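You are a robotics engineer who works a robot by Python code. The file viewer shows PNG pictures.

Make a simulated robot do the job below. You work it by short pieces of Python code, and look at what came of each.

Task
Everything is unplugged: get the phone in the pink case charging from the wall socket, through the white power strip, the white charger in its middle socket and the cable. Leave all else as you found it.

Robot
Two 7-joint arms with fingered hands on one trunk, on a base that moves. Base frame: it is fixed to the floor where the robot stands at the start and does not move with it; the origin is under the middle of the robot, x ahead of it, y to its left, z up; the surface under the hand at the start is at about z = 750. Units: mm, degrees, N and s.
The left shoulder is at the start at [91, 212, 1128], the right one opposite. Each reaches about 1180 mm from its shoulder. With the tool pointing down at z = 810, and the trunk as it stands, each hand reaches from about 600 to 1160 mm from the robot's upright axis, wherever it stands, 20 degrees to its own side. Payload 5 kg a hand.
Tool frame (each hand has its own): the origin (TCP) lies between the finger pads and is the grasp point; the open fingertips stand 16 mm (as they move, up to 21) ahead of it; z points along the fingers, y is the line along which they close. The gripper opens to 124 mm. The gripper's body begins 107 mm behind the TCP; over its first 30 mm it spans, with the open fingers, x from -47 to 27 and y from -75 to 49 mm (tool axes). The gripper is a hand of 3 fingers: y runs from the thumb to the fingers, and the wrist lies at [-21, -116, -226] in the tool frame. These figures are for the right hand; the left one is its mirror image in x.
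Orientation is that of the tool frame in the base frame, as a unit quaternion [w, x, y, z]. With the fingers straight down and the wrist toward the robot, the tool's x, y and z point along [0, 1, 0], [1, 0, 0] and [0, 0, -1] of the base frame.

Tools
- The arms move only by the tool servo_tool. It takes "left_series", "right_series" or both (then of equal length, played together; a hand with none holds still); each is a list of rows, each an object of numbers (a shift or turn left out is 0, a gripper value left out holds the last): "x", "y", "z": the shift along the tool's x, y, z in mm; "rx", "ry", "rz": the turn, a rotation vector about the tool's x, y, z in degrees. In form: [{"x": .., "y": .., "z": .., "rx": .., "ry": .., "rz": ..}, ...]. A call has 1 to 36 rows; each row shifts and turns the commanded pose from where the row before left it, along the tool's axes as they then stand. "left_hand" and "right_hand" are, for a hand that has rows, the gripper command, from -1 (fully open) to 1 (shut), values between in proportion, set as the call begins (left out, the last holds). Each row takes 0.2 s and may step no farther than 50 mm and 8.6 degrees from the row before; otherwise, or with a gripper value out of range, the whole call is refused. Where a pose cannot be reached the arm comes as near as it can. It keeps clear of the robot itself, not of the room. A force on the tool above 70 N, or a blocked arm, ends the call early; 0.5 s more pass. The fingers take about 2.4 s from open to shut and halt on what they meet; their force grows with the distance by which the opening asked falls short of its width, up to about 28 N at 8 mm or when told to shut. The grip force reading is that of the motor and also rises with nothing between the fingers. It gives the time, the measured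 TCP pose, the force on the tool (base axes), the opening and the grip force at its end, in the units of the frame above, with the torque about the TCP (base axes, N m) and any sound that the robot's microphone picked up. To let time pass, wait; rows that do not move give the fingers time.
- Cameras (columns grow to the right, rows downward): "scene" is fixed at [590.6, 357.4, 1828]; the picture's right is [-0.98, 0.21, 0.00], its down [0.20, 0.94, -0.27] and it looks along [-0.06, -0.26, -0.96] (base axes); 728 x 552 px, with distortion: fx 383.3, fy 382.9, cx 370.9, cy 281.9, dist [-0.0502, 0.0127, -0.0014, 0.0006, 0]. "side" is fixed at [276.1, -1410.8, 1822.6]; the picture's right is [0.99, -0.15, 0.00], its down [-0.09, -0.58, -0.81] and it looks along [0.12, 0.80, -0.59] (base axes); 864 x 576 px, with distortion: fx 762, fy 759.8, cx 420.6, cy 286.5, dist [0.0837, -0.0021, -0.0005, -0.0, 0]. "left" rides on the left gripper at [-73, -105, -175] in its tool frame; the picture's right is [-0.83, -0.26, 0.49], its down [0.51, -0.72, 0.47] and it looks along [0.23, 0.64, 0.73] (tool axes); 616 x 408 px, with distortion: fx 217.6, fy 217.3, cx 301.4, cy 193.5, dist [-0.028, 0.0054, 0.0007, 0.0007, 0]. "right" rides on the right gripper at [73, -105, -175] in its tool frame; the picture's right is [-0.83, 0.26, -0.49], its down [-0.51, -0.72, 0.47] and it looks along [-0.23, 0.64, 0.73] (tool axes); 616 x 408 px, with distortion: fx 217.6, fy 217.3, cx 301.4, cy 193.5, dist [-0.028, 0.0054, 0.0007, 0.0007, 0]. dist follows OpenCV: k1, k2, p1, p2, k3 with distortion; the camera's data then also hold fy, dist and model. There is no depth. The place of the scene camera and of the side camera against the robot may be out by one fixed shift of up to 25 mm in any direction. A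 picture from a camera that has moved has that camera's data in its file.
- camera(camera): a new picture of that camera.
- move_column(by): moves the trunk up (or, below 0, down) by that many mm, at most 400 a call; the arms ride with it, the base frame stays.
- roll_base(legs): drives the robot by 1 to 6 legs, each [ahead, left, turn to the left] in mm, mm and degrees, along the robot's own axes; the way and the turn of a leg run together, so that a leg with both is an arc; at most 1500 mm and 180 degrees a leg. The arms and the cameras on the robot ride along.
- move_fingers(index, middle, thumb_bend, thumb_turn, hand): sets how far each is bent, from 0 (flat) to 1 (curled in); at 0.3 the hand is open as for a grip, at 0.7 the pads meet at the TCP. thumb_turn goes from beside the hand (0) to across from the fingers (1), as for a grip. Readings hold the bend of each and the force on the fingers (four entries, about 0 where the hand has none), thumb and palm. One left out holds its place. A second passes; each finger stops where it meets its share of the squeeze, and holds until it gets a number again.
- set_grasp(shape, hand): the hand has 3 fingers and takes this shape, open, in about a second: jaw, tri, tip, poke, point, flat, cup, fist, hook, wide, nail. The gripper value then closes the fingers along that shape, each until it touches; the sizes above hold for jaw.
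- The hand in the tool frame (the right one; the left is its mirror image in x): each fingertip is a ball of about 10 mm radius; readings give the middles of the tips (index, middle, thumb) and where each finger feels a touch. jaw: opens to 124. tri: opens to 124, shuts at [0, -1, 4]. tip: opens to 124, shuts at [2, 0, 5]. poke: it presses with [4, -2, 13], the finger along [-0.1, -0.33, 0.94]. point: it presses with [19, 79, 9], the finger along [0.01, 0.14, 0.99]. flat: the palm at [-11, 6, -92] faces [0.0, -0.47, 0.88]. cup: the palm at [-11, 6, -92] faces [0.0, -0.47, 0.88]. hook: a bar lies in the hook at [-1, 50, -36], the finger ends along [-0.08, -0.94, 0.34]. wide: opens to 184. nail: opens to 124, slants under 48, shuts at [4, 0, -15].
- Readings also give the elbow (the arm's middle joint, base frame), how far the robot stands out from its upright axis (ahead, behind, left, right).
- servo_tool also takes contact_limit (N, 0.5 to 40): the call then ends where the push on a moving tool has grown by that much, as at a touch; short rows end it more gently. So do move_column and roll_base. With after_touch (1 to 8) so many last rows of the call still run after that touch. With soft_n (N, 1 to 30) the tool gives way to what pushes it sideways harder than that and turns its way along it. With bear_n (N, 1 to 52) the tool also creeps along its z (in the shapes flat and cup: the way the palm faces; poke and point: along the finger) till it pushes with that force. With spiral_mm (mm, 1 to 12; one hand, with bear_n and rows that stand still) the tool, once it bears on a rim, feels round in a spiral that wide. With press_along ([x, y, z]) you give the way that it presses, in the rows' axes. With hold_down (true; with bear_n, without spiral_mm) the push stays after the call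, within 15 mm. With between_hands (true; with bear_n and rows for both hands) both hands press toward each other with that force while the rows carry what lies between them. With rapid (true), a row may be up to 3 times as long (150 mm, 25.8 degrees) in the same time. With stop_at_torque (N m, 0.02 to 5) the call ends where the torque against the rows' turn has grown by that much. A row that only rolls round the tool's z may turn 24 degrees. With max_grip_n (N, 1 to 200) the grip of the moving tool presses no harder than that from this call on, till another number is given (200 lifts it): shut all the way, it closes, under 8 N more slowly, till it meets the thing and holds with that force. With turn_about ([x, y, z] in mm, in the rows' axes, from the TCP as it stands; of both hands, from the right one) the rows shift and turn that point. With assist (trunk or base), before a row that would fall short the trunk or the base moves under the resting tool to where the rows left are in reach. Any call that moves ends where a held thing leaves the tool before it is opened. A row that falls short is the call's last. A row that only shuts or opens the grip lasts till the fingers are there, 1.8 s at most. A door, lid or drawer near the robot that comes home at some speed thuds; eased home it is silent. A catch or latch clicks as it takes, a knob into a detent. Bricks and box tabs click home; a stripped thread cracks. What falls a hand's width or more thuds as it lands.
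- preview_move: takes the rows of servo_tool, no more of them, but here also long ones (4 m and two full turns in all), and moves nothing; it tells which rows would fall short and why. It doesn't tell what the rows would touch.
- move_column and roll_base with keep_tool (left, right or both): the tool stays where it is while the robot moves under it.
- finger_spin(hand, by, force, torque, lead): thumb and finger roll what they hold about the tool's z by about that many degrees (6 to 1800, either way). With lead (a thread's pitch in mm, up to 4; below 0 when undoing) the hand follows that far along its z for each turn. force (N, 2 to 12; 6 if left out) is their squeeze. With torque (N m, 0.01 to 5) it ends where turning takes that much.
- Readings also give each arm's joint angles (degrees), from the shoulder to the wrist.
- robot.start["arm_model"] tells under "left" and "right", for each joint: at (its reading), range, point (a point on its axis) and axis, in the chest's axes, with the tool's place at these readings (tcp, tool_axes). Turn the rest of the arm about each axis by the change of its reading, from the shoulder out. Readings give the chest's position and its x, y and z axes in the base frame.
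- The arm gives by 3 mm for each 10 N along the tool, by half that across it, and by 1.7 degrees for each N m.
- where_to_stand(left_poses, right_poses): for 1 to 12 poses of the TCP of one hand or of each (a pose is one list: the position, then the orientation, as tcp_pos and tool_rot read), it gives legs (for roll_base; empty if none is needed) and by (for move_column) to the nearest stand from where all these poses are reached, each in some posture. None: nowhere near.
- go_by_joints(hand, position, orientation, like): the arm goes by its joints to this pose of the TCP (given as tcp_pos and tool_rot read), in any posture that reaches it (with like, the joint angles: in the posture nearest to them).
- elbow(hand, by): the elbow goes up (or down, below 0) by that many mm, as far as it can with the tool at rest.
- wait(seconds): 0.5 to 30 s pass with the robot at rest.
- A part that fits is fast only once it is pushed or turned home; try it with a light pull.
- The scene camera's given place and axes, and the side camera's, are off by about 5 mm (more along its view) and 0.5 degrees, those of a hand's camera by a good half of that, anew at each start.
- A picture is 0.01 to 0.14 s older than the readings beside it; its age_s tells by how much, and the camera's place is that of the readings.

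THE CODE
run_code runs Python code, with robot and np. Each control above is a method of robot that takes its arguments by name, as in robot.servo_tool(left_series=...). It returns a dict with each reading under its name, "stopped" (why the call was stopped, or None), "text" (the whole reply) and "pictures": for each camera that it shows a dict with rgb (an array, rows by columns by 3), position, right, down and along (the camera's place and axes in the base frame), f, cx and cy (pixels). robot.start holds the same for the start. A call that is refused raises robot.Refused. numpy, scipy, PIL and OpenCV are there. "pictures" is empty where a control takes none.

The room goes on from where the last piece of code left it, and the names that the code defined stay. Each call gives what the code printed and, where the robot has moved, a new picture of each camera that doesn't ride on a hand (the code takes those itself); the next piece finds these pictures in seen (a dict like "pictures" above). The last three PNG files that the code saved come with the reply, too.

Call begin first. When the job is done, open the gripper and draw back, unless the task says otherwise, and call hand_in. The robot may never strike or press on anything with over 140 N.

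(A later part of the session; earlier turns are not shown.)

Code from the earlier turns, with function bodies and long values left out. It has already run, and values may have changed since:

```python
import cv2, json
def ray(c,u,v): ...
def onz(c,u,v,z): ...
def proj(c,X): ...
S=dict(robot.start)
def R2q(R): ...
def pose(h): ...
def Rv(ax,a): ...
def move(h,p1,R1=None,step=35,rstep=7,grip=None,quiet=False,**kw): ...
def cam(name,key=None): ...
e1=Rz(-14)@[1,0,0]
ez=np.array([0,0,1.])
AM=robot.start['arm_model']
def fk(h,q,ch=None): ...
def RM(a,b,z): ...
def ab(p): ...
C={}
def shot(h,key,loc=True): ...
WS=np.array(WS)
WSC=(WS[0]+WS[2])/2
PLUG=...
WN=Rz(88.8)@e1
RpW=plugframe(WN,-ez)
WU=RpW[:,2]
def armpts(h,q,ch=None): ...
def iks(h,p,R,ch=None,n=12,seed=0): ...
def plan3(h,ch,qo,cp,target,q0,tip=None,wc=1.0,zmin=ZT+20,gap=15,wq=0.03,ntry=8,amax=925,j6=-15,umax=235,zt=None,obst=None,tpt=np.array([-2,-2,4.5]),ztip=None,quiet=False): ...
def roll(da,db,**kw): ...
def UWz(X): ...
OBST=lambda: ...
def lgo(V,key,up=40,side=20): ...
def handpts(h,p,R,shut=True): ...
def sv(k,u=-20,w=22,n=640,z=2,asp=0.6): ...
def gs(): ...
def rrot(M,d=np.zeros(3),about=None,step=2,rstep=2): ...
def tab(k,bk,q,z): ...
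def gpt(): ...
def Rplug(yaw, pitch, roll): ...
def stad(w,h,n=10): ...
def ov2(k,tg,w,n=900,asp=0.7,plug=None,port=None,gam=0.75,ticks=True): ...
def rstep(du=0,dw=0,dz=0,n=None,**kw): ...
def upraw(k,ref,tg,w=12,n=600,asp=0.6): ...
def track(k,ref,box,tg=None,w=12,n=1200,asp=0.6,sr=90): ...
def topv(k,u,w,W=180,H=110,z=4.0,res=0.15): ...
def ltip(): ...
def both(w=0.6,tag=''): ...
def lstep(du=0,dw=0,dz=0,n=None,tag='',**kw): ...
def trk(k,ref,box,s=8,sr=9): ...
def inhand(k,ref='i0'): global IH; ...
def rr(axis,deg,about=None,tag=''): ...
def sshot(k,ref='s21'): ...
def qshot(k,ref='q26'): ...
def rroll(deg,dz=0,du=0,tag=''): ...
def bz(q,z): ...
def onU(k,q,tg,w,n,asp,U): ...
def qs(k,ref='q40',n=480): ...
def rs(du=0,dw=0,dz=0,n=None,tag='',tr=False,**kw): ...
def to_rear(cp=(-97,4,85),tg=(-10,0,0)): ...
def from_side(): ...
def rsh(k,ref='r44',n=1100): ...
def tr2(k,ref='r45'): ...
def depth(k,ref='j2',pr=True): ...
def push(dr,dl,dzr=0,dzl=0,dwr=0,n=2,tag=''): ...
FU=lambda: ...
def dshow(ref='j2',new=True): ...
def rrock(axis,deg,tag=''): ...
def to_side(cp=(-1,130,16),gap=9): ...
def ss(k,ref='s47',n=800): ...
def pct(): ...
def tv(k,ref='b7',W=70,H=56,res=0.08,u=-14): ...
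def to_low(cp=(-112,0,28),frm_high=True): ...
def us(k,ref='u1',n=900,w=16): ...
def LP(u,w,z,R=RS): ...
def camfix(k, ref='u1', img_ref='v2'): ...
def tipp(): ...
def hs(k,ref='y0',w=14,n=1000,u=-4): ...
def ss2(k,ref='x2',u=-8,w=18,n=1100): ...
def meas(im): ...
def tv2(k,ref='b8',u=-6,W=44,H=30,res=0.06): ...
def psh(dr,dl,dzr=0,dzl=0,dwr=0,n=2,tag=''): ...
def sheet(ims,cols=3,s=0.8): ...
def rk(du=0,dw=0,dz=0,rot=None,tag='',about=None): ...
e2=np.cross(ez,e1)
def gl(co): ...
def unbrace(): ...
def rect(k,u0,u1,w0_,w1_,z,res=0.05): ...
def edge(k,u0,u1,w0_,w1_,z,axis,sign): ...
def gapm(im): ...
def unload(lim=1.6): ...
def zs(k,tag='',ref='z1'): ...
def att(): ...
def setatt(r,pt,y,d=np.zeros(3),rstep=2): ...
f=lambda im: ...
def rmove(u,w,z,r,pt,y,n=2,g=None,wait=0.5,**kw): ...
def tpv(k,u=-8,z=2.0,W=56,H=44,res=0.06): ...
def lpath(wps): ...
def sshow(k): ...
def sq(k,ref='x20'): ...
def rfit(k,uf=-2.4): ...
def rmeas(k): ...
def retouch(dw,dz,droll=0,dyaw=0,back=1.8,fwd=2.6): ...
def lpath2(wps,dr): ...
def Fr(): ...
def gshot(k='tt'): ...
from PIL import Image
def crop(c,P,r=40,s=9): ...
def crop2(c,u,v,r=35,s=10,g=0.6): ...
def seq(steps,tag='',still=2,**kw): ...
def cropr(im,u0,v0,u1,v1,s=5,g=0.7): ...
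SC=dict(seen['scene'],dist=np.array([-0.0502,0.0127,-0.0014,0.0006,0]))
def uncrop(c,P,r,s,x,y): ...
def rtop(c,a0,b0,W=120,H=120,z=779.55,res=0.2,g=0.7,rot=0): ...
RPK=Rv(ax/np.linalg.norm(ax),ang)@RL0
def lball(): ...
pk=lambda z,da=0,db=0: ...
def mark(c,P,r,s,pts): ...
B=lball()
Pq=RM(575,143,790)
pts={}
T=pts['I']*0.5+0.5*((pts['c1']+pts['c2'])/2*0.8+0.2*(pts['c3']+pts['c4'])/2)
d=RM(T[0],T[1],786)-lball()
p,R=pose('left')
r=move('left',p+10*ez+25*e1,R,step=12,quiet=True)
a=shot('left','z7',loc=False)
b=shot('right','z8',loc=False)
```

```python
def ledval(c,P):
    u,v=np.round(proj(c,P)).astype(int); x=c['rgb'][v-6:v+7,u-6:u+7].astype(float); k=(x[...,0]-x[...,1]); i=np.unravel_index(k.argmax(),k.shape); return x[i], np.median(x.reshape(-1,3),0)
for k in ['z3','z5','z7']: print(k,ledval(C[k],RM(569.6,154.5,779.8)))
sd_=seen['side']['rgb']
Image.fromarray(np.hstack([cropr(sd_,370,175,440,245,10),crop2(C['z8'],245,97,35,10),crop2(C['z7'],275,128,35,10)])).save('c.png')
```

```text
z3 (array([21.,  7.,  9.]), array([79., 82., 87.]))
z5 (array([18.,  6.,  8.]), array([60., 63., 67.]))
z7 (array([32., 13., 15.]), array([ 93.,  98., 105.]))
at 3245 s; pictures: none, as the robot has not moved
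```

View /workdir/runs/start0/c.png

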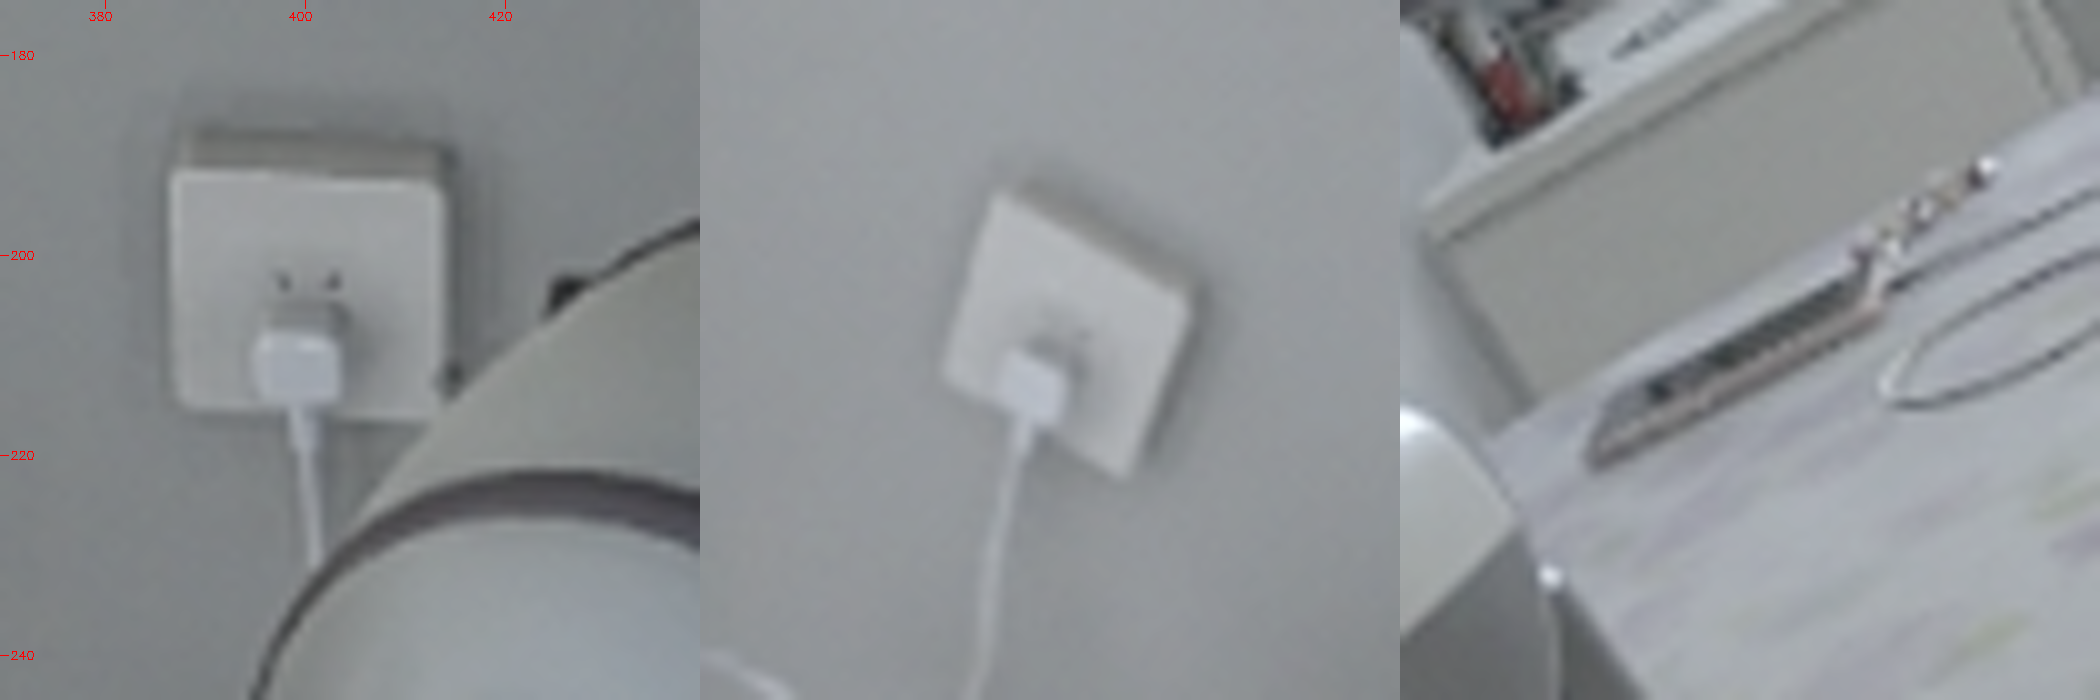

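```python
Image.fromarray(np.hstack([cropr(sd_,370,175,440,245,10),crop2(C['z8'],245,97,35,10)])).save('d.png')
Image.fromarray(crop2(C['z7'],275,128,35,10)).save('e.png')
print([k for k in C.keys() if k.startswith('W')])
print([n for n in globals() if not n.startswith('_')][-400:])
```

```text
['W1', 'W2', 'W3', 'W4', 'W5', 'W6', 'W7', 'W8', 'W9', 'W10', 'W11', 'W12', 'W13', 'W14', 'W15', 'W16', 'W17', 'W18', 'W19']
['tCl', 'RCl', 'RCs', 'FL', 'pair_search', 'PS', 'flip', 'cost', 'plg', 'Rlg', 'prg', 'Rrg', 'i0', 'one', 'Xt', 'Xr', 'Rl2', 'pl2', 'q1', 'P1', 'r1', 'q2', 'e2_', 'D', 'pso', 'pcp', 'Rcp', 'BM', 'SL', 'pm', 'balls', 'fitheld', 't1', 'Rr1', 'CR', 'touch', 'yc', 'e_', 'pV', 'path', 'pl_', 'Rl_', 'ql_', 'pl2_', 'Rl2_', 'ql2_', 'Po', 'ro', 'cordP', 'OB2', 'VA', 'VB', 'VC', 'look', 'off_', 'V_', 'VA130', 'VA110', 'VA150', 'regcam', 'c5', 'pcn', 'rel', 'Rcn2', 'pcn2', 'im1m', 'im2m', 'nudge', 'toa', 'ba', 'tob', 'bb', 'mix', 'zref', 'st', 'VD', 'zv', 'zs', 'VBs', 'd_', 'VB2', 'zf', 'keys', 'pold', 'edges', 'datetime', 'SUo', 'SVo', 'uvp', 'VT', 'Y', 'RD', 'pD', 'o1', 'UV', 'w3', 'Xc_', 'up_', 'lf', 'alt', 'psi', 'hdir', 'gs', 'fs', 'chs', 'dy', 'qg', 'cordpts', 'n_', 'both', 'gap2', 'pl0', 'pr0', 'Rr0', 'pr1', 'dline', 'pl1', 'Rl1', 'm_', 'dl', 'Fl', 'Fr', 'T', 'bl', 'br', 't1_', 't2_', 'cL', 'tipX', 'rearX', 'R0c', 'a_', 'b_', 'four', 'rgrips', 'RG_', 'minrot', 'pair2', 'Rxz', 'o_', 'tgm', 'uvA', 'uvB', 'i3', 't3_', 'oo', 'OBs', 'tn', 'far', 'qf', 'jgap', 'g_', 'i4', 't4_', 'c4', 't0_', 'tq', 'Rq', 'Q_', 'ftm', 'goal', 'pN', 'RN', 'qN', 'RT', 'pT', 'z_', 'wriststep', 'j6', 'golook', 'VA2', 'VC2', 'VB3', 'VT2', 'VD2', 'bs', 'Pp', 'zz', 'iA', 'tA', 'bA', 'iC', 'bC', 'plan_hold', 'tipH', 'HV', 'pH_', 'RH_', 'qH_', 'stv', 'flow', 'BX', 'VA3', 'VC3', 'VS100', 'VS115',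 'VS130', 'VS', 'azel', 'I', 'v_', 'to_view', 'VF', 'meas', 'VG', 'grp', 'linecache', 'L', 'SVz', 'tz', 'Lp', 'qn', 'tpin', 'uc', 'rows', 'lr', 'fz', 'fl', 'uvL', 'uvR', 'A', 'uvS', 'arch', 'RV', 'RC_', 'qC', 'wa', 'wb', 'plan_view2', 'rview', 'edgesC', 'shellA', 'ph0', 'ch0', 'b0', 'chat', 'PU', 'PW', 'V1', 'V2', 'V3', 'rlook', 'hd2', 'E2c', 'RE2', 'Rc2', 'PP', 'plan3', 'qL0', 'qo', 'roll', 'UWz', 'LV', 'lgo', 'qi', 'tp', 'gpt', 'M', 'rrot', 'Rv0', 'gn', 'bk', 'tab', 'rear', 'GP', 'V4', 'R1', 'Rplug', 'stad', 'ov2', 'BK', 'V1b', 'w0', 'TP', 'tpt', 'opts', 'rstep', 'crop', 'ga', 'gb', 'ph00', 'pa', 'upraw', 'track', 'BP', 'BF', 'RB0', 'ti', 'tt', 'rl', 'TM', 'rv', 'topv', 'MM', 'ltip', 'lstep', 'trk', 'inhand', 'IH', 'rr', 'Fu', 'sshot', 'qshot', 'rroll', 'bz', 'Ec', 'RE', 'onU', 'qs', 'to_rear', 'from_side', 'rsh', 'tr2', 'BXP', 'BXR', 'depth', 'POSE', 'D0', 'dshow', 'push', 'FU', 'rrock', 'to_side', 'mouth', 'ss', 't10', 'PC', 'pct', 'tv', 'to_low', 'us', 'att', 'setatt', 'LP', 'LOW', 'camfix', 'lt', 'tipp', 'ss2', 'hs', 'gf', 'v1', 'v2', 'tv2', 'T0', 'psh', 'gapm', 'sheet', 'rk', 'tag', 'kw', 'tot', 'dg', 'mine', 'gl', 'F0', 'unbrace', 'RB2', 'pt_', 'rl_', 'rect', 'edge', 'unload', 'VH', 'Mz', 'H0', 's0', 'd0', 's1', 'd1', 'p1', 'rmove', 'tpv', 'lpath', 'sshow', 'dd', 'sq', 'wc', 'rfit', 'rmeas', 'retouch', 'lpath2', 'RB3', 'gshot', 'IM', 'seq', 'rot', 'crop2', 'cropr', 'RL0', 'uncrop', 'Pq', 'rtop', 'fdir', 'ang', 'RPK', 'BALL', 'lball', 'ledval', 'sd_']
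at 3245 s; pictures: d.png, e.png
```

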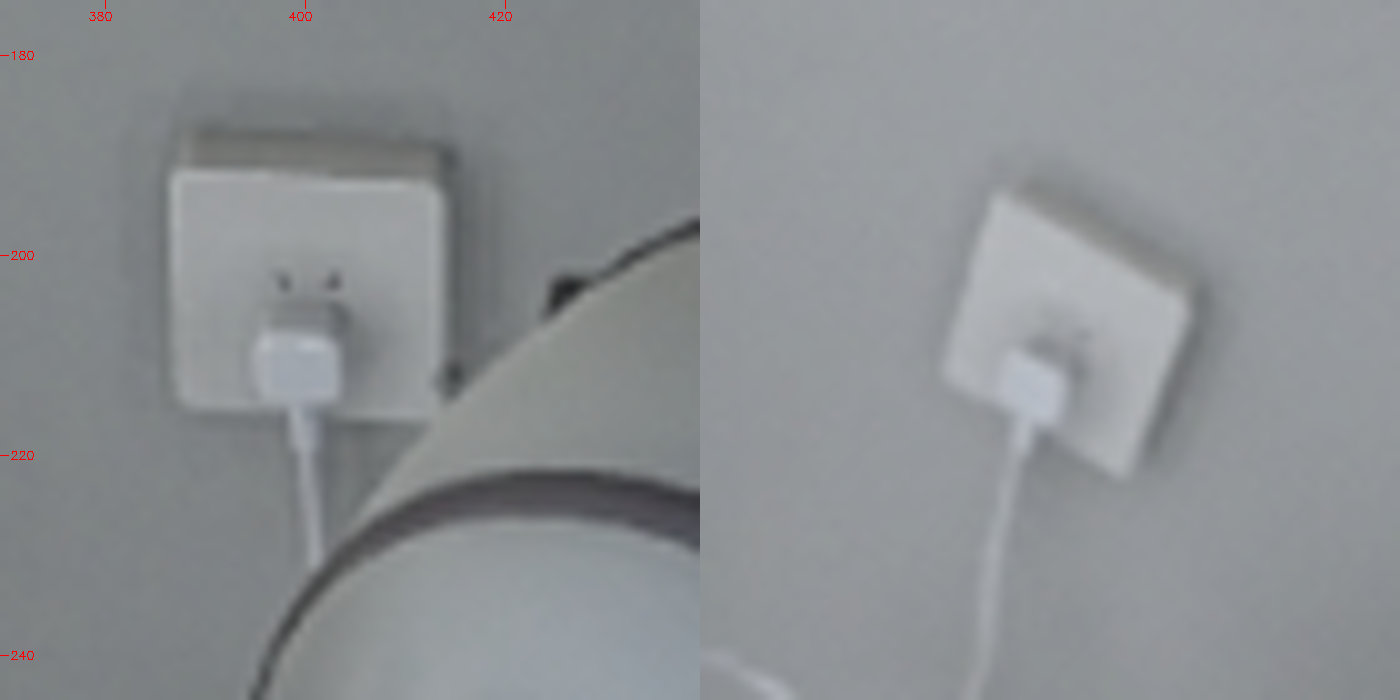

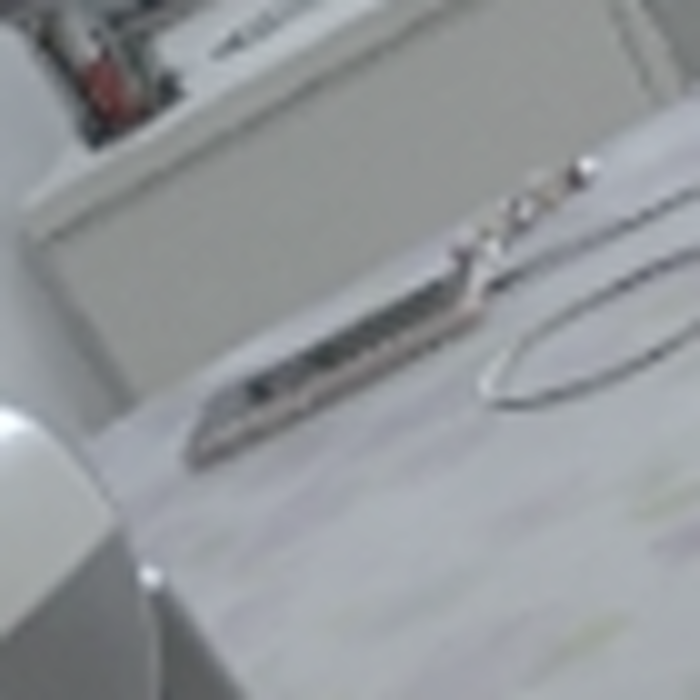

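```python
pl,Rl=pose('left'); lpath2([(pl+60*ez+40*e2,Rl,15,5)],-130*e1+20*ez)
s=cam('scene','z9'); a=shot('left','z10',loc=False)
Image.fromarray(np.hstack([cropr(s['rgb'],285,15,375,85,8,0.8),cropr(s['rgb'],375,440,445,510,8,0.8)])).save('c.png')
print(ledval(a,RM(569.6,154.5,779.8)))
Image.fromarray(np.vstack([np.hstack([C[k]['rgb'] for k in ['W16','W17']]),np.hstack([C[k]['rgb'] for k in ['W18','W19']])])).save('d.png')
```

```text
rows 5 L [-138.5  825.8  130.2] [-0.9 -0.9 -0.2] R [-254.8  628.9  214.4] [0.3 0.4 0.7] None
(array([42., 33., 37.]), array([ 97., 102., 111.]))
at 3247 s; pictures: scene, side, c.png, d.png
```

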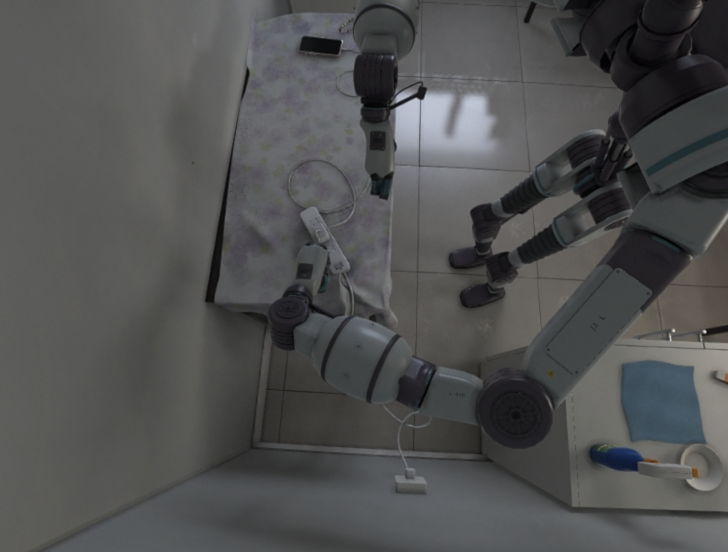

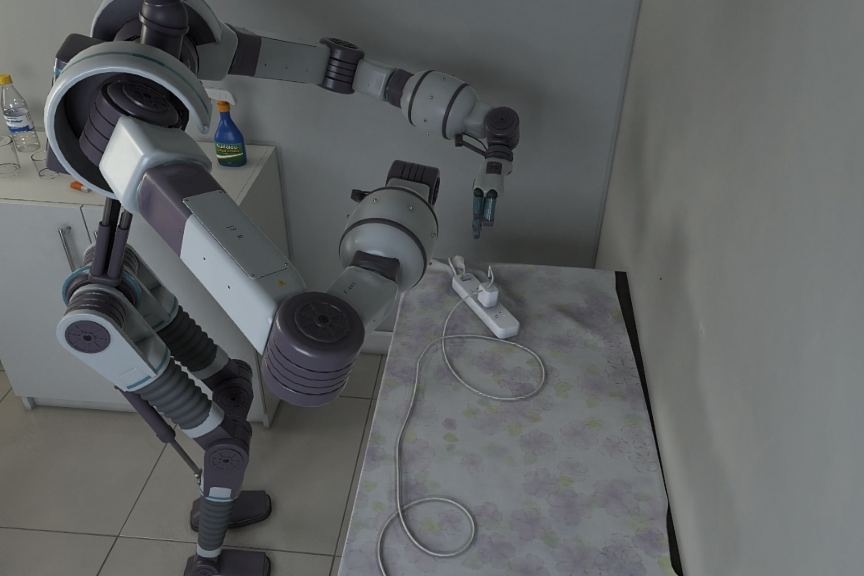

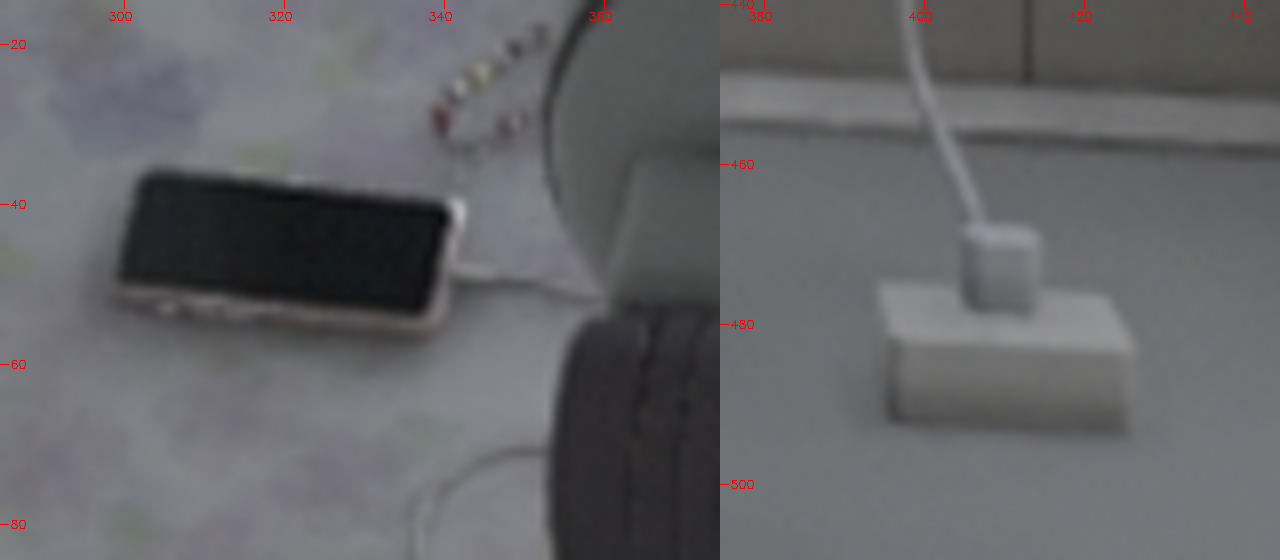

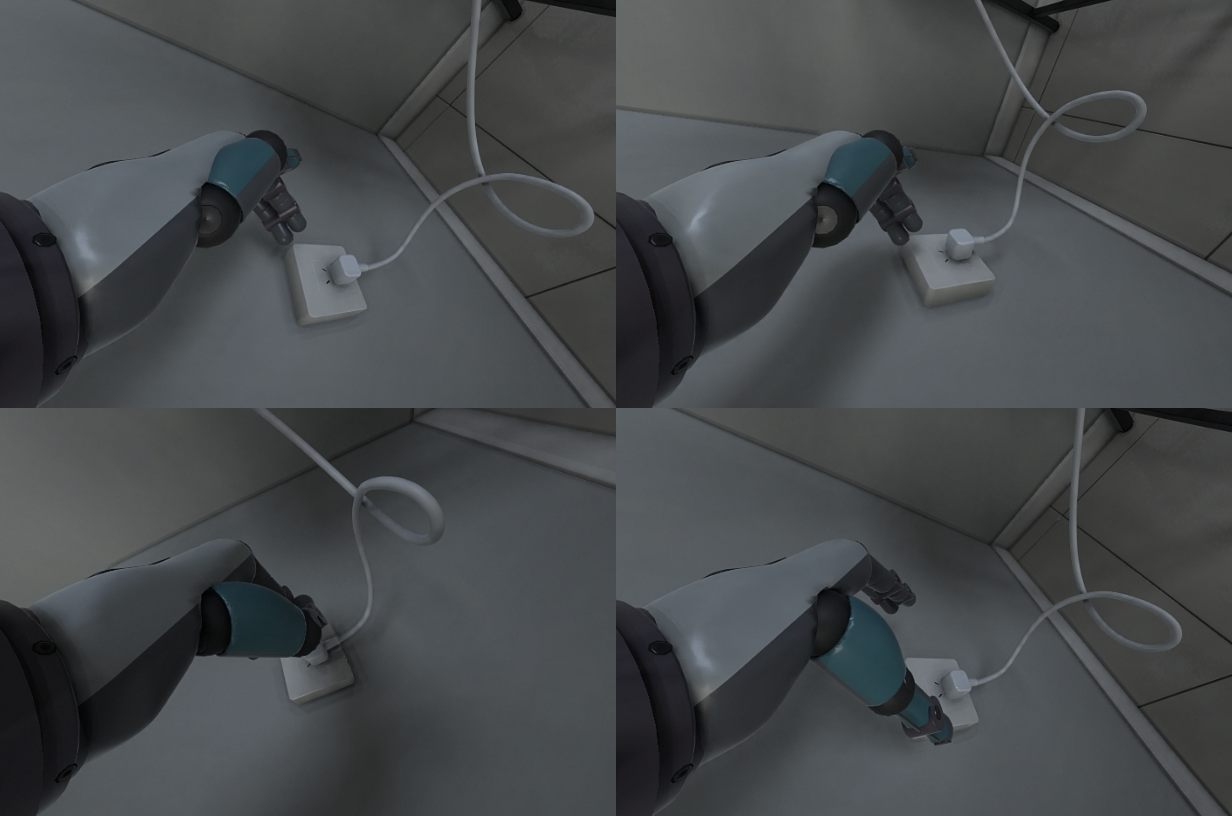

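```python
Image.fromarray(np.hstack([crop2(C['W16'],340,272,35,10,0.5),crop2(C['W17'],342,250,35,10,0.5)])).save('d.png')
Image.fromarray(np.hstack([crop2(C['W18'],320,245,35,10,0.4),crop2(C['W19'],340,277,35,10,0.5)])).save('e.png')
print([(k,c['rgb'].shape[1]) for k,c in C.items() if c['rgb'].shape[1]!=616])
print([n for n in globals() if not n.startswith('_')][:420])
import glob; print(len(glob.glob('*')),sorted(glob.glob('*'))[:60])
```

```text
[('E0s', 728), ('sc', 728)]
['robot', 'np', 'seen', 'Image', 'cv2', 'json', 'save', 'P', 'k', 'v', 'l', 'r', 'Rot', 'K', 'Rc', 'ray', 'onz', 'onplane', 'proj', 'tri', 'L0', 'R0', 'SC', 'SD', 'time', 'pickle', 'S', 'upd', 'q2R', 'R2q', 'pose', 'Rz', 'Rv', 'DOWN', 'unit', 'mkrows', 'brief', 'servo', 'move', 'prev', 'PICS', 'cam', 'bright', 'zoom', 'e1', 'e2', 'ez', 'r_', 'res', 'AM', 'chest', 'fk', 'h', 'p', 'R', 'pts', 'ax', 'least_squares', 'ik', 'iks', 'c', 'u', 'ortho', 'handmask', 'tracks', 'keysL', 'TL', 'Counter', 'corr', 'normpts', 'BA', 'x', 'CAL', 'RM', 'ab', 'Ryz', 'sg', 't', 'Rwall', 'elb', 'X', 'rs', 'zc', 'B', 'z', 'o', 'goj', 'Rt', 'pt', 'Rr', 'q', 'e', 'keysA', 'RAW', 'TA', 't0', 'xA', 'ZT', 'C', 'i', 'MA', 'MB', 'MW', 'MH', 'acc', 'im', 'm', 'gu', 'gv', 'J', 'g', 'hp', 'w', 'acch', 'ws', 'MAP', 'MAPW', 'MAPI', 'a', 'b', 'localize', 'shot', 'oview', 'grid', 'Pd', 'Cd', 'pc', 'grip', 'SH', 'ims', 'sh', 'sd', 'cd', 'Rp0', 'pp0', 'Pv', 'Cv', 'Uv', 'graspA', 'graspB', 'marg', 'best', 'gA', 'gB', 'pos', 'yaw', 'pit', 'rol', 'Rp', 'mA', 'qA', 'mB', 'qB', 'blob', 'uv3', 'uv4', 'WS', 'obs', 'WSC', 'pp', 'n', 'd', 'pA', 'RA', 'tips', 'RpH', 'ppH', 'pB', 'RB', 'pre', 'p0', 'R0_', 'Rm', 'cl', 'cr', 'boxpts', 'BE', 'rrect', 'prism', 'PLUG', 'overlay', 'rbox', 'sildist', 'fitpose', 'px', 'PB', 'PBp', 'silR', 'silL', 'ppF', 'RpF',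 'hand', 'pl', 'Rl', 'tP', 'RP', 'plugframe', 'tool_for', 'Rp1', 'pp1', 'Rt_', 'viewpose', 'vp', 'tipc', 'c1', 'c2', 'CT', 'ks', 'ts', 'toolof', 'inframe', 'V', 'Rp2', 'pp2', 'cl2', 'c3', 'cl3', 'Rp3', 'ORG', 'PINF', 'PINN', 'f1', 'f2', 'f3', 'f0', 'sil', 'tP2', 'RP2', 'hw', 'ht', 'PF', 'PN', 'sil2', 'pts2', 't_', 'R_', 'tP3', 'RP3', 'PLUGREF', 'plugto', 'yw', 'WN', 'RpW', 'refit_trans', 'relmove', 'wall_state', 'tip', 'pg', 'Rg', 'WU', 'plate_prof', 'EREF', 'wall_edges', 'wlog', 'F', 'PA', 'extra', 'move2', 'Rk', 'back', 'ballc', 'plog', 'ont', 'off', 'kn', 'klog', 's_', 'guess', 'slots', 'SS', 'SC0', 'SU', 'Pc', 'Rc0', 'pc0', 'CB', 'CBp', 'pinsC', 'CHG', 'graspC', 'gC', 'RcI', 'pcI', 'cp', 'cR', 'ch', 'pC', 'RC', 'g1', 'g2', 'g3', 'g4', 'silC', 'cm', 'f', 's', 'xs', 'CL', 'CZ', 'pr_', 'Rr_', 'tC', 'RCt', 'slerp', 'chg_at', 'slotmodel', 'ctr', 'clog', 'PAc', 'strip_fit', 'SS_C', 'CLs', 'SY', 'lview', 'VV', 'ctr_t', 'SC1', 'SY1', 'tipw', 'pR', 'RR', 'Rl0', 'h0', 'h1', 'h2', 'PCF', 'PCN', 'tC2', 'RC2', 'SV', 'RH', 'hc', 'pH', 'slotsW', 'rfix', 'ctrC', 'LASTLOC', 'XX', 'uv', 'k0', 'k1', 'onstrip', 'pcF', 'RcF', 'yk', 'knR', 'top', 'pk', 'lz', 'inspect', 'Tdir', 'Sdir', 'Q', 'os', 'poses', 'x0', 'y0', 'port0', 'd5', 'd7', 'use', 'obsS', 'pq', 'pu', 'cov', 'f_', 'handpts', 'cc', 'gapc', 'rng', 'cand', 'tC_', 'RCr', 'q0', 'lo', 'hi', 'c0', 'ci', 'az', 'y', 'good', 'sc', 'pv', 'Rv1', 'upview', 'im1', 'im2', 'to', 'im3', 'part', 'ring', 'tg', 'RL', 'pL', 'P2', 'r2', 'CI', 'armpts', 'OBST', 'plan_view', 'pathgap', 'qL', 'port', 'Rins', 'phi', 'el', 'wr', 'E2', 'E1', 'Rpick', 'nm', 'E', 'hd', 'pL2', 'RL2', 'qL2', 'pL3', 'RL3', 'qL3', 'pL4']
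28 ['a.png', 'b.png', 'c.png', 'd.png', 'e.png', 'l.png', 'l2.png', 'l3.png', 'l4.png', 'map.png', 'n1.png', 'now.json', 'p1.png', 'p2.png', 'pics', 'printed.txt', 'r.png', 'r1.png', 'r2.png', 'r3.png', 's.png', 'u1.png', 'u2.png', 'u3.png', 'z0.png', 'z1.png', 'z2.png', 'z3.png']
at 3247 s; pictures: d.png, e.png
```

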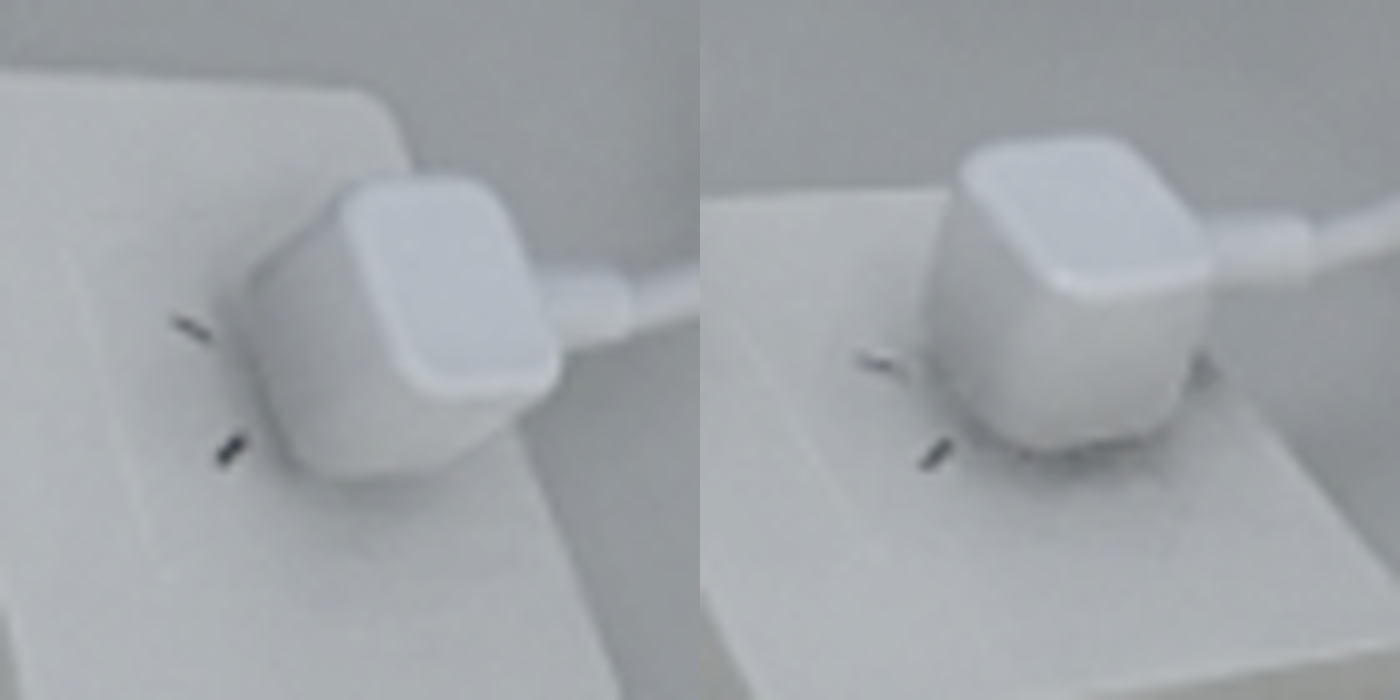

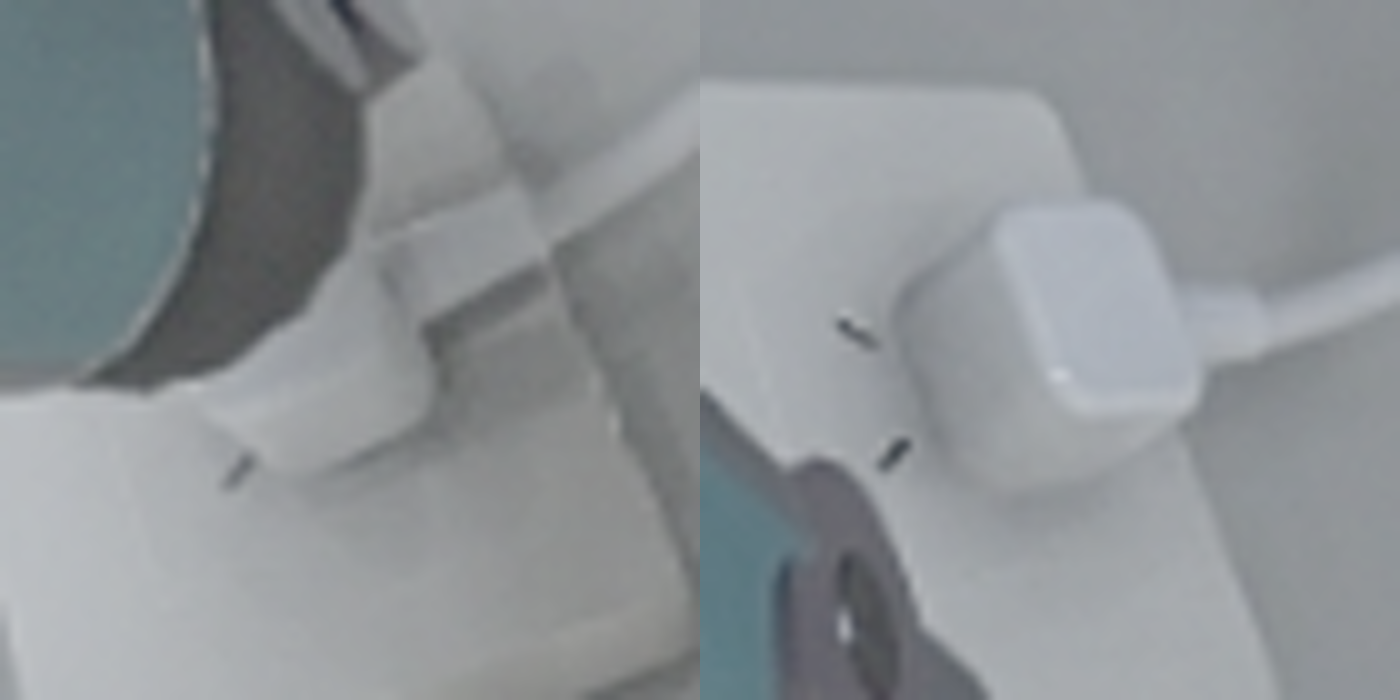

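```python
print([ (np.array(x).min(0).round(1).tolist(),np.array(x).max(0).round(1).tolist()) for x in PLUG])
SDn=dict(seen['side'],dist=np.array([0.0837,-0.0021,-0.0005,0,0]))
print('cab floor',ab(onz(SC,483,360,0)).round(),ab(onz(SC,483,456,0)).round())
for nm,a_,b_ in [('cab front corner',(563,338),(233,212)),('cab rear corner',(573,507),(276,146)),('spray top',(697,472),(205,90))]:
    o1,d1=ray(SC,*a_); o2,d2=ray(SDn,*b_); A_=np.stack([d1,-d2],1); t=np.linalg.lstsq(A_,o2-o1,rcond=None)[0]; print(nm,ab(o1+d1*t[0]).round(),ab(o2+d2*t[1]).round())
print(ab(WSC))
```

```text
[([[-13.0, 10.5, 8.5], [-13.0, 10.3, 9.6], [-13.0, 9.8, 10.6], [-13.0, 9.1, 11.3], [-13.0, 8.1, 11.8], [-13.0, 7.0, 12.0], [-13.0, -7.0, 12.0], [-13.0, -8.9, 11.8], [-13.0, -10.5, 11.3], [-13.0, -11.9, 10.6], [-13.0, -12.7, 9.6], [-13.0, -13.0, 8.5], [-13.0, -13.0, -8.5], [-13.0, -12.7, -10.4], [-13.0, -11.9, -12.0], [-13.0, -10.5, -13.4], [-13.0, -8.9, -14.2], [-13.0, -7.0, -14.5], [-13.0, 7.0, -14.5], [-13.0, 8.1, -14.2], [-13.0, 9.1, -13.4], [-13.0, 9.8, -12.0], [-13.0, 10.3, -10.4], [-13.0, 10.5, -8.5]], [[13.0, 13.0, 8.5], [13.0, 12.7, 10.4], [13.0, 11.9, 12.0], [13.0, 10.5, 13.4], [13.0, 8.9, 14.2], [13.0, 7.0, 14.5], [13.0, -7.0, 14.5], [13.0, -8.1, 14.2], [13.0, -9.1, 13.4], [13.0, -9.8, 12.0], [13.0, -10.3, 10.4], [13.0, -10.5, 8.5], [13.0, -10.5, -8.5], [13.0, -10.3, -9.6], [13.0, -9.8, -10.6], [13.0, -9.1, -11.3], [13.0, -8.1, -11.8], [13.0, -7.0, -12.0], [13.0, 7.0, -12.0], [13.0, 8.9, -11.8], [13.0, 10.5, -11.3], [13.0, 11.9, -10.6], [13.0, 12.7, -9.6], [13.0, 13.0, -8.5]]), ([[13.0, 2.9, 6.9], [13.0, 2.9, 6.9], [13.0, 2.9, 7.0], [13.0, 2.8, 7.0], [13.0, 2.8, 7.0], [13.0, -2.8, 7.0], [13.0, -2.8, 7.0], [13.0, -2.9, 7.0], [13.0, -2.9, 6.9], [13.0, -2.9, 6.9], [13.0, -2.9, 5.8], [13.0, -2.9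, 5.8], [13.0, -2.9, 5.7], [13.0, -2.8, 5.7], [13.0, -2.8, 5.7], [13.0, 2.8, 5.7], [13.0, 2.8, 5.7], [13.0, 2.9, 5.7], [13.0, 2.9, 5.8], [13.0, 2.9, 5.8]], [[29.0, 2.9, 6.9], [29.0, 2.9, 6.9], [29.0, 2.9, 7.0], [29.0, 2.8, 7.0], [29.0, 2.8, 7.0], [29.0, -2.8, 7.0], [29.0, -2.8, 7.0], [29.0, -2.9, 7.0], [29.0, -2.9, 6.9], [29.0, -2.9, 6.9], [29.0, -2.9, 5.8], [29.0, -2.9, 5.8], [29.0, -2.9, 5.7], [29.0, -2.8, 5.7], [29.0, -2.8, 5.7], [29.0, 2.8, 5.7], [29.0, 2.8, 5.7], [29.0, 2.9, 5.7], [29.0, 2.9, 5.8], [29.0, 2.9, 5.8]]), ([[13.0, 2.9, -5.8], [13.0, 2.9, -5.8], [13.0, 2.9, -5.7], [13.0, 2.8, -5.7], [13.0, 2.8, -5.7], [13.0, -2.8, -5.7], [13.0, -2.8, -5.7], [13.0, -2.9, -5.7], [13.0, -2.9, -5.8], [13.0, -2.9, -5.8], [13.0, -2.9, -6.9], [13.0, -2.9, -6.9], [13.0, -2.9, -7.0], [13.0, -2.8, -7.0], [13.0, -2.8, -7.0], [13.0, 2.8, -7.0], [13.0, 2.8, -7.0], [13.0, 2.9, -7.0], [13.0, 2.9, -6.9], [13.0, 2.9, -6.9]], [[29.0, 2.9, -5.8], [29.0, 2.9, -5.8], [29.0, 2.9, -5.7], [29.0, 2.8, -5.7], [29.0, 2.8, -5.7], [29.0, -2.8, -5.7], [29.0, -2.8, -5.7], [29.0, -2.9, -5.7], [29.0, -2.9, -5.8], [29.0, -2.9, -5.8], [29.0, -2.9, -6.9], [29.0, -2.9, -6.9], [29.0, -2.9, -7.0], [29.0, -2.8, -7.0], [29.0, -2.8, -7.0], [29.0, 2.8, -7.0], [29.0, 2.8, -7.0], [29.0, 2.9, -7.0], [29.0, 2.9, -6.9], [29.0, 2.9, -6.9]]), ([[1.0, -33.0, 0.0], [0.7, -33.0, 1.5], [-0.1, -33.0, 2.9], [-1.2, -33.0, 3.9], [-2.7, -33.0, 4.4], [-4.5, -33.0, 4.4], [-6.2, -33.0, 3.9], [-7.7, -33.0, 2.9], [-8.7, -33.0, 1.5], [-9.0, -33.0, 0.0], [-8.7, -33.0, -1.9], [-7.7, -33.0, -3.5], [-6.3, -33.0, -4.8], [-4.5, -33.0, -5.4], [-2.7, -33.0, -5.4], [-1.2, -33.0, -4.8], [-0.1, -33.0, -3.5], [0.7, -33.0, -1.9]], [[2.0, -13.0, 0.0], [1.7, -13.0, 1.9], [0.7, -13.0, 3.5], [-0.7, -13.0, 4.8], [-2.5, -13.0, 5.4], [-4.3, -13.0, 5.4],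 [-5.7, -13.0, 4.8], [-6.9, -13.0, 3.5], [-7.7, -13.0, 1.9], [-8.0, -13.0, 0.0], [-7.7, -13.0, -1.5], [-6.9, -13.0, -2.9], [-5.8, -13.0, -3.9], [-4.3, -13.0, -4.4], [-2.5, -13.0, -4.4], [-0.7, -13.0, -3.9], [0.7, -13.0, -2.9], [1.7, -13.0, -1.5]])]
cab floor [-38. 353.   0.] [-22. 778.   0.]
cab front corner [-20. 352. 818.] [-32. 351. 825.]
cab rear corner [-13. 764. 809.] [-24. 763. 815.]
spray top [-161.  640. 1028.] [-163.  640. 1030.]
[357.11 738.14 619.5 ]
at 3247 s; pictures: none, as the robot has not moved
```

```python
def povl(c,gaps,r,s,g=0.5,ctr=None):
    ctr=WSC-13*WN if ctr is None else ctr
    u0,v0=np.round(proj(c,ctr)).astype(int); im=np.ascontiguousarray(crop2(c,u0,v0,r,s,g))
    T=lambda X:((np.atleast_2d(proj(c,X))-[u0-r,v0-r]+.5)*s).astype(np.int32)
    for gp,col in zip(gaps,[(255,0,0),(0,255,0)]):
        for k in (0,1):
            X=WSC+(np.array(PLUG[0][k])-[13+gp,0,0])@RpW.T
            if k==0 or gp==gaps[0]: cv2.polylines(im,[T(X)],True,col,1)
    for q in T(WS): cv2.drawMarker(im,tuple(map(int,q)),(0,0,255),cv2.MARKER_CROSS,8,1)
    pl=np.array([WSC+x*WU+z*ez for x,z in [(-43.3,-31.2),(43,-31.2),(43,55),(-43.3,55)]]); cv2.polylines(im,[T(pl)],True,(255,255,0),1)
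    return im
for n in ['W16','W19']: print(n,proj(C[n],WS).round(1))
Image.fromarray(np.hstack([povl(C['W16'],[0,3],35,10),povl(C['W19'],[0,3],35,10)])).save('d.png')
Image.fromarray(np.hstack([povl(dict(seen['scene'],dist=SC['dist']),[0,3],25,14,0.7),povl(dict(seen['side'],dist=SDn['dist']),[0,3],25,14,0.7)])).save('e.png')
print(np.array(PLUG[0][0]).min(0),np.array(PLUG[0][0]).max(0),np.array(PLUG[0][1]).min(0),np.array(PLUG[0][1]).max(0))
```

```text
W16 [[334.1 272. ]
 [334.5 276.9]
 [337.3 282. ]
 [322.8 271.3]]
W19 [[332.3 276.6]
 [332.8 281.5]
 [335.5 286.7]
 [321.1 276.1]]
[-13.  -10.5 -12. ] [-13.   10.5  12. ] [ 13.  -10.5 -12. ] [13.  10.5 12. ]
at 3247 s; pictures: d.png, e.png
```

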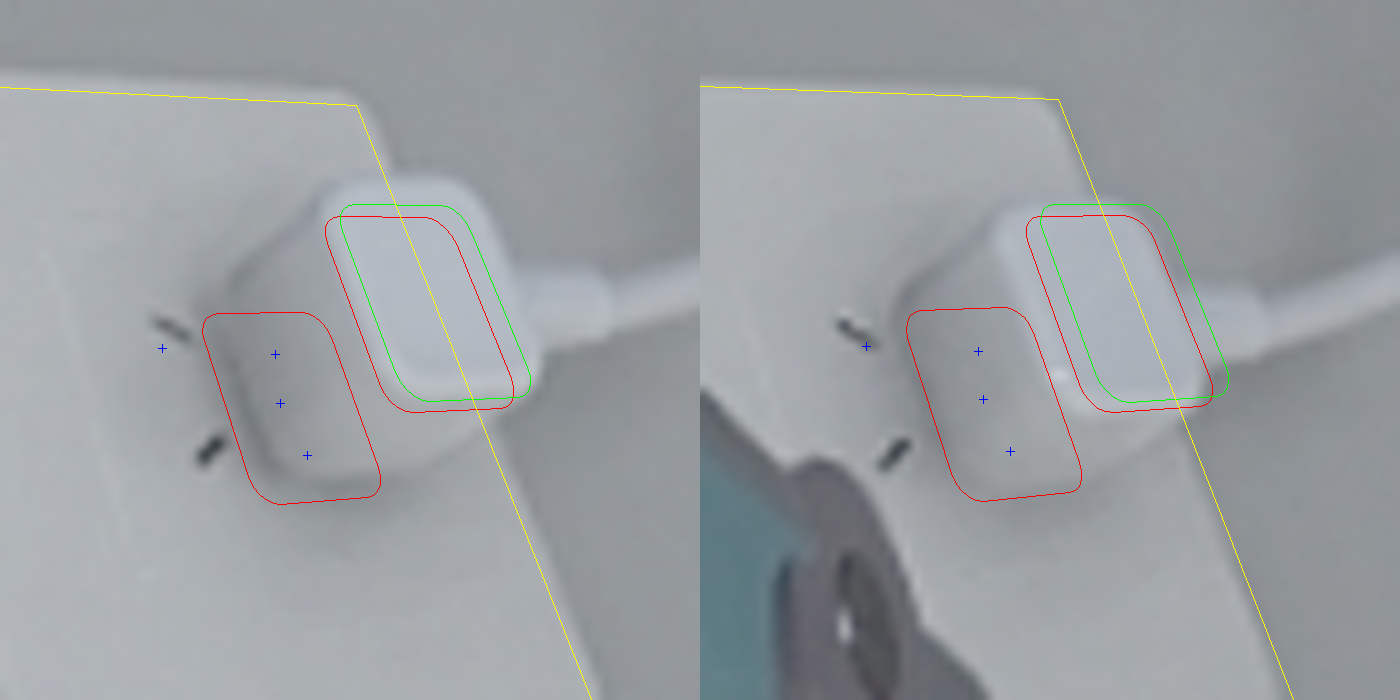

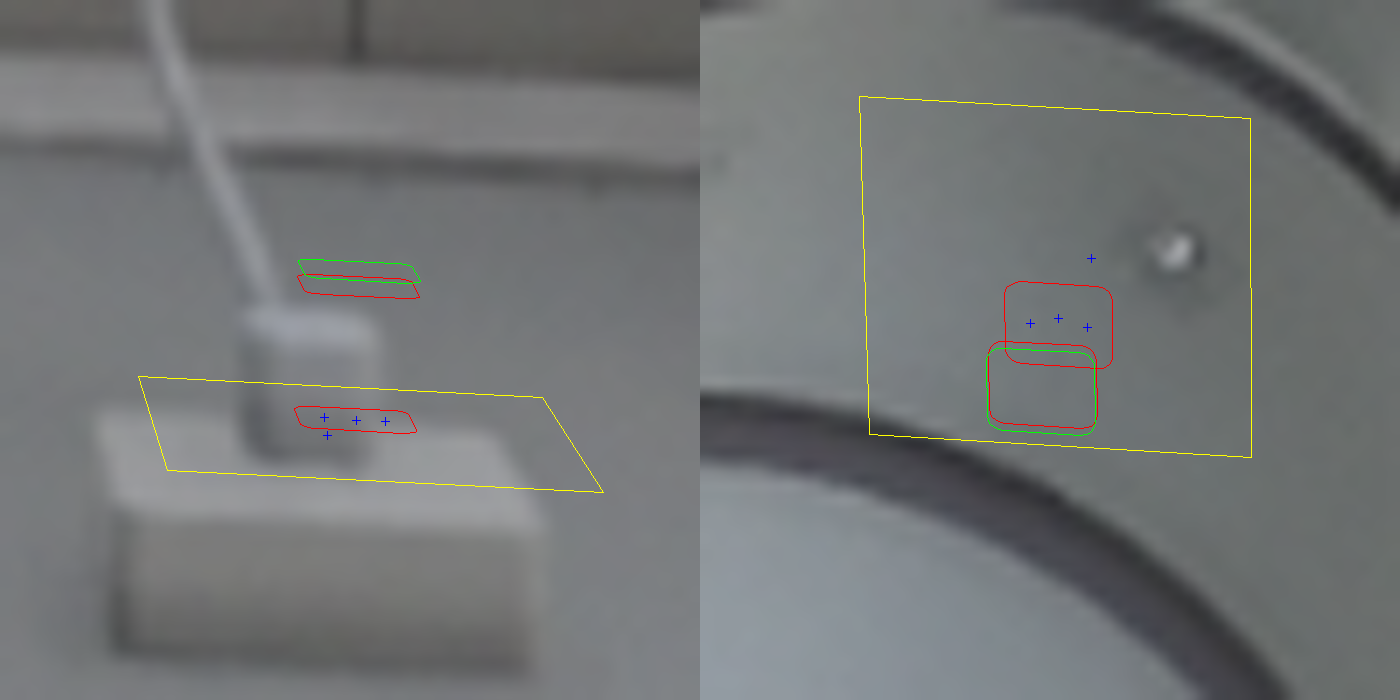

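```python
def boxd(P,lo,hi):
    Q=np.stack([P@e1,P@e2,P[:,2]],1); return np.linalg.norm(np.maximum(0,np.maximum(np.array(lo)-Q,Q-np.array(hi))),axis=1)
def clear(h,q,ch=None):
    p,R,P,r=armpts(h,q,ch); pts=fk(h,q,ch)[2]; sh_,el=pts[1],pts[3]
    P=np.vstack([P,[sh_+(el-sh_)*t for t in (0.3,0.55,0.8)]]); r=np.r_[r,65,65,65]
    return dict(cab=(boxd(P,[-900,350,0],[-12,800,825])-r).min().round(),tab=(boxd(P,[405,-820,0],[1000,285,760])-r).min().round(),wall=(765-P@e2-r).min().round(),spray=(boxd(P,[-190,590,800],[-20,690,1035])-r).min().round(),el=ab(el).round())
KN=np.array([13.55,25.32,-26.33]); PBK=WSC-26*WN
RW0=np.stack([ez,np.cross(WN,ez),WN],1)
print(S['left_joint angles'],S['chest position'],S['trunk travel left (down, up)'],np.array(AM['left']['range']).tolist())
for tilt in (0,12,25):
    Rw=Rv(WU,-tilt)@RW0
    for back_ in (0,):
        p=PBK-back_*WN-Rw@KN
        o=iks('left',p,Rw,n=6)
        print('tilt',tilt,Rw[:,2].round(2),[(round(m),q.round(0).tolist(),clear('left',q)) for m,q in o[:3]])
r=robot.where_to_stand(left_poses=[list(map(float,PBK-(Rv(WU,-12)@RW0)@KN))+R2q(Rv(WU,-12)@RW0)]); print(r['text'])
```

```text
[83.4, 40.2, -78.6, 78.5, 129.5, -68.8, -80.6] [-18.9, -55.6, 1318.5] [-498.0, 65.0] [[-66.0, 170.0], [-23.0, 147.0], [-147.0, 147.0], [2.0, 144.0], [-164.0, 164.0], [-115.0, 115.0], [-172.0, 172.0]]
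tilt 0 [0.26 0.97 0.  ] [(56, [13.0, 33.0, -14.0, 65.0, -92.0, -48.0, 51.0], {'cab': np.float64(-52.0), 'tab': np.float64(253.0), 'wall': np.float64(4.0), 'spray': np.float64(90.0), 'el': array([-112.,  394.,  904.])}), (54, [20.0, 44.0, -38.0, 65.0, -74.0, -61.0, 53.0], {'cab': np.float64(-33.0), 'tab': np.float64(253.0), 'wall': np.float64(4.0), 'spray': np.float64(49.0), 'el': array([-87., 464., 951.])}), (46, [22.0, 46.0, -44.0, 65.0, 110.0, 63.0, -126.0], {'cab': np.float64(-24.0), 'tab': np.float64(253.0), 'wall': np.float64(4.0), 'spray': np.float64(43.0), 'el': array([-77., 477., 961.])})]
tilt 12 [ 0.26  0.94 -0.21] [(64, [12.0, 41.0, -22.0, 73.0, -70.0, -46.0, 47.0], {'cab': np.float64(-43.0), 'tab': np.float64(258.0), 'wall': np.float64(7.0), 'spray': np.float64(54.0), 'el': array([-128.,  445.,  943.])}), (61, [10.0, 38.0, -16.0, 73.0, -74.0, -43.0, 46.0], {'cab': np.float64(-53.0), 'tab': np.float64(258.0), 'wall': np.float64(7.0), 'spray': np.float64(65.0), 'el': array([-134.,  423.,  928.])}), (57, [9.0, 34.0, -9.0, 73.0, -78.0, -38.0, 44.0], {'cab': np.float64(-64.0), 'tab': np.float64(258.0), 'wall': np.float64(7.0), 'spray': np.float64(75.0), 'el': array([-137.,  396.,  911.])})]
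tilt 25 [ 0.24  0.87 -0.42] [(65, [10.0, 45.0, -20.0, 79.0, -53.0, -39.0, 42.0], {'cab': np.float64(-14.0), 'tab': np.float64(270.0), 'wall': np.float64(12.0), 'spray': np.float64(34.0), 'el': array([-144.,  466.,  966.])}), (62, [27.0, 59.0, -56.0, 79.0, -44.0, -53.0, 59.0], {'cab': np.float64(27.0), 'tab': np.float64(270.0), 'wall': np.float64(12.0), 'spray': np.float64(-26.0), 'el': array([ -81.,  547., 1043.])}), (52, [7.0, 29.0, 4.0, 79.0, -57.0, -24.0, 23.0], {'cab': np.float64(-59.0), 'tab': np.float64(270.0), 'wall': np.float64(12.0), 'spray': np.float64(76.0), 'el': array([-151.,  363.,  896.])})]
legs: []
by: -100.0
at 3247 s; pictures: scene, side
```

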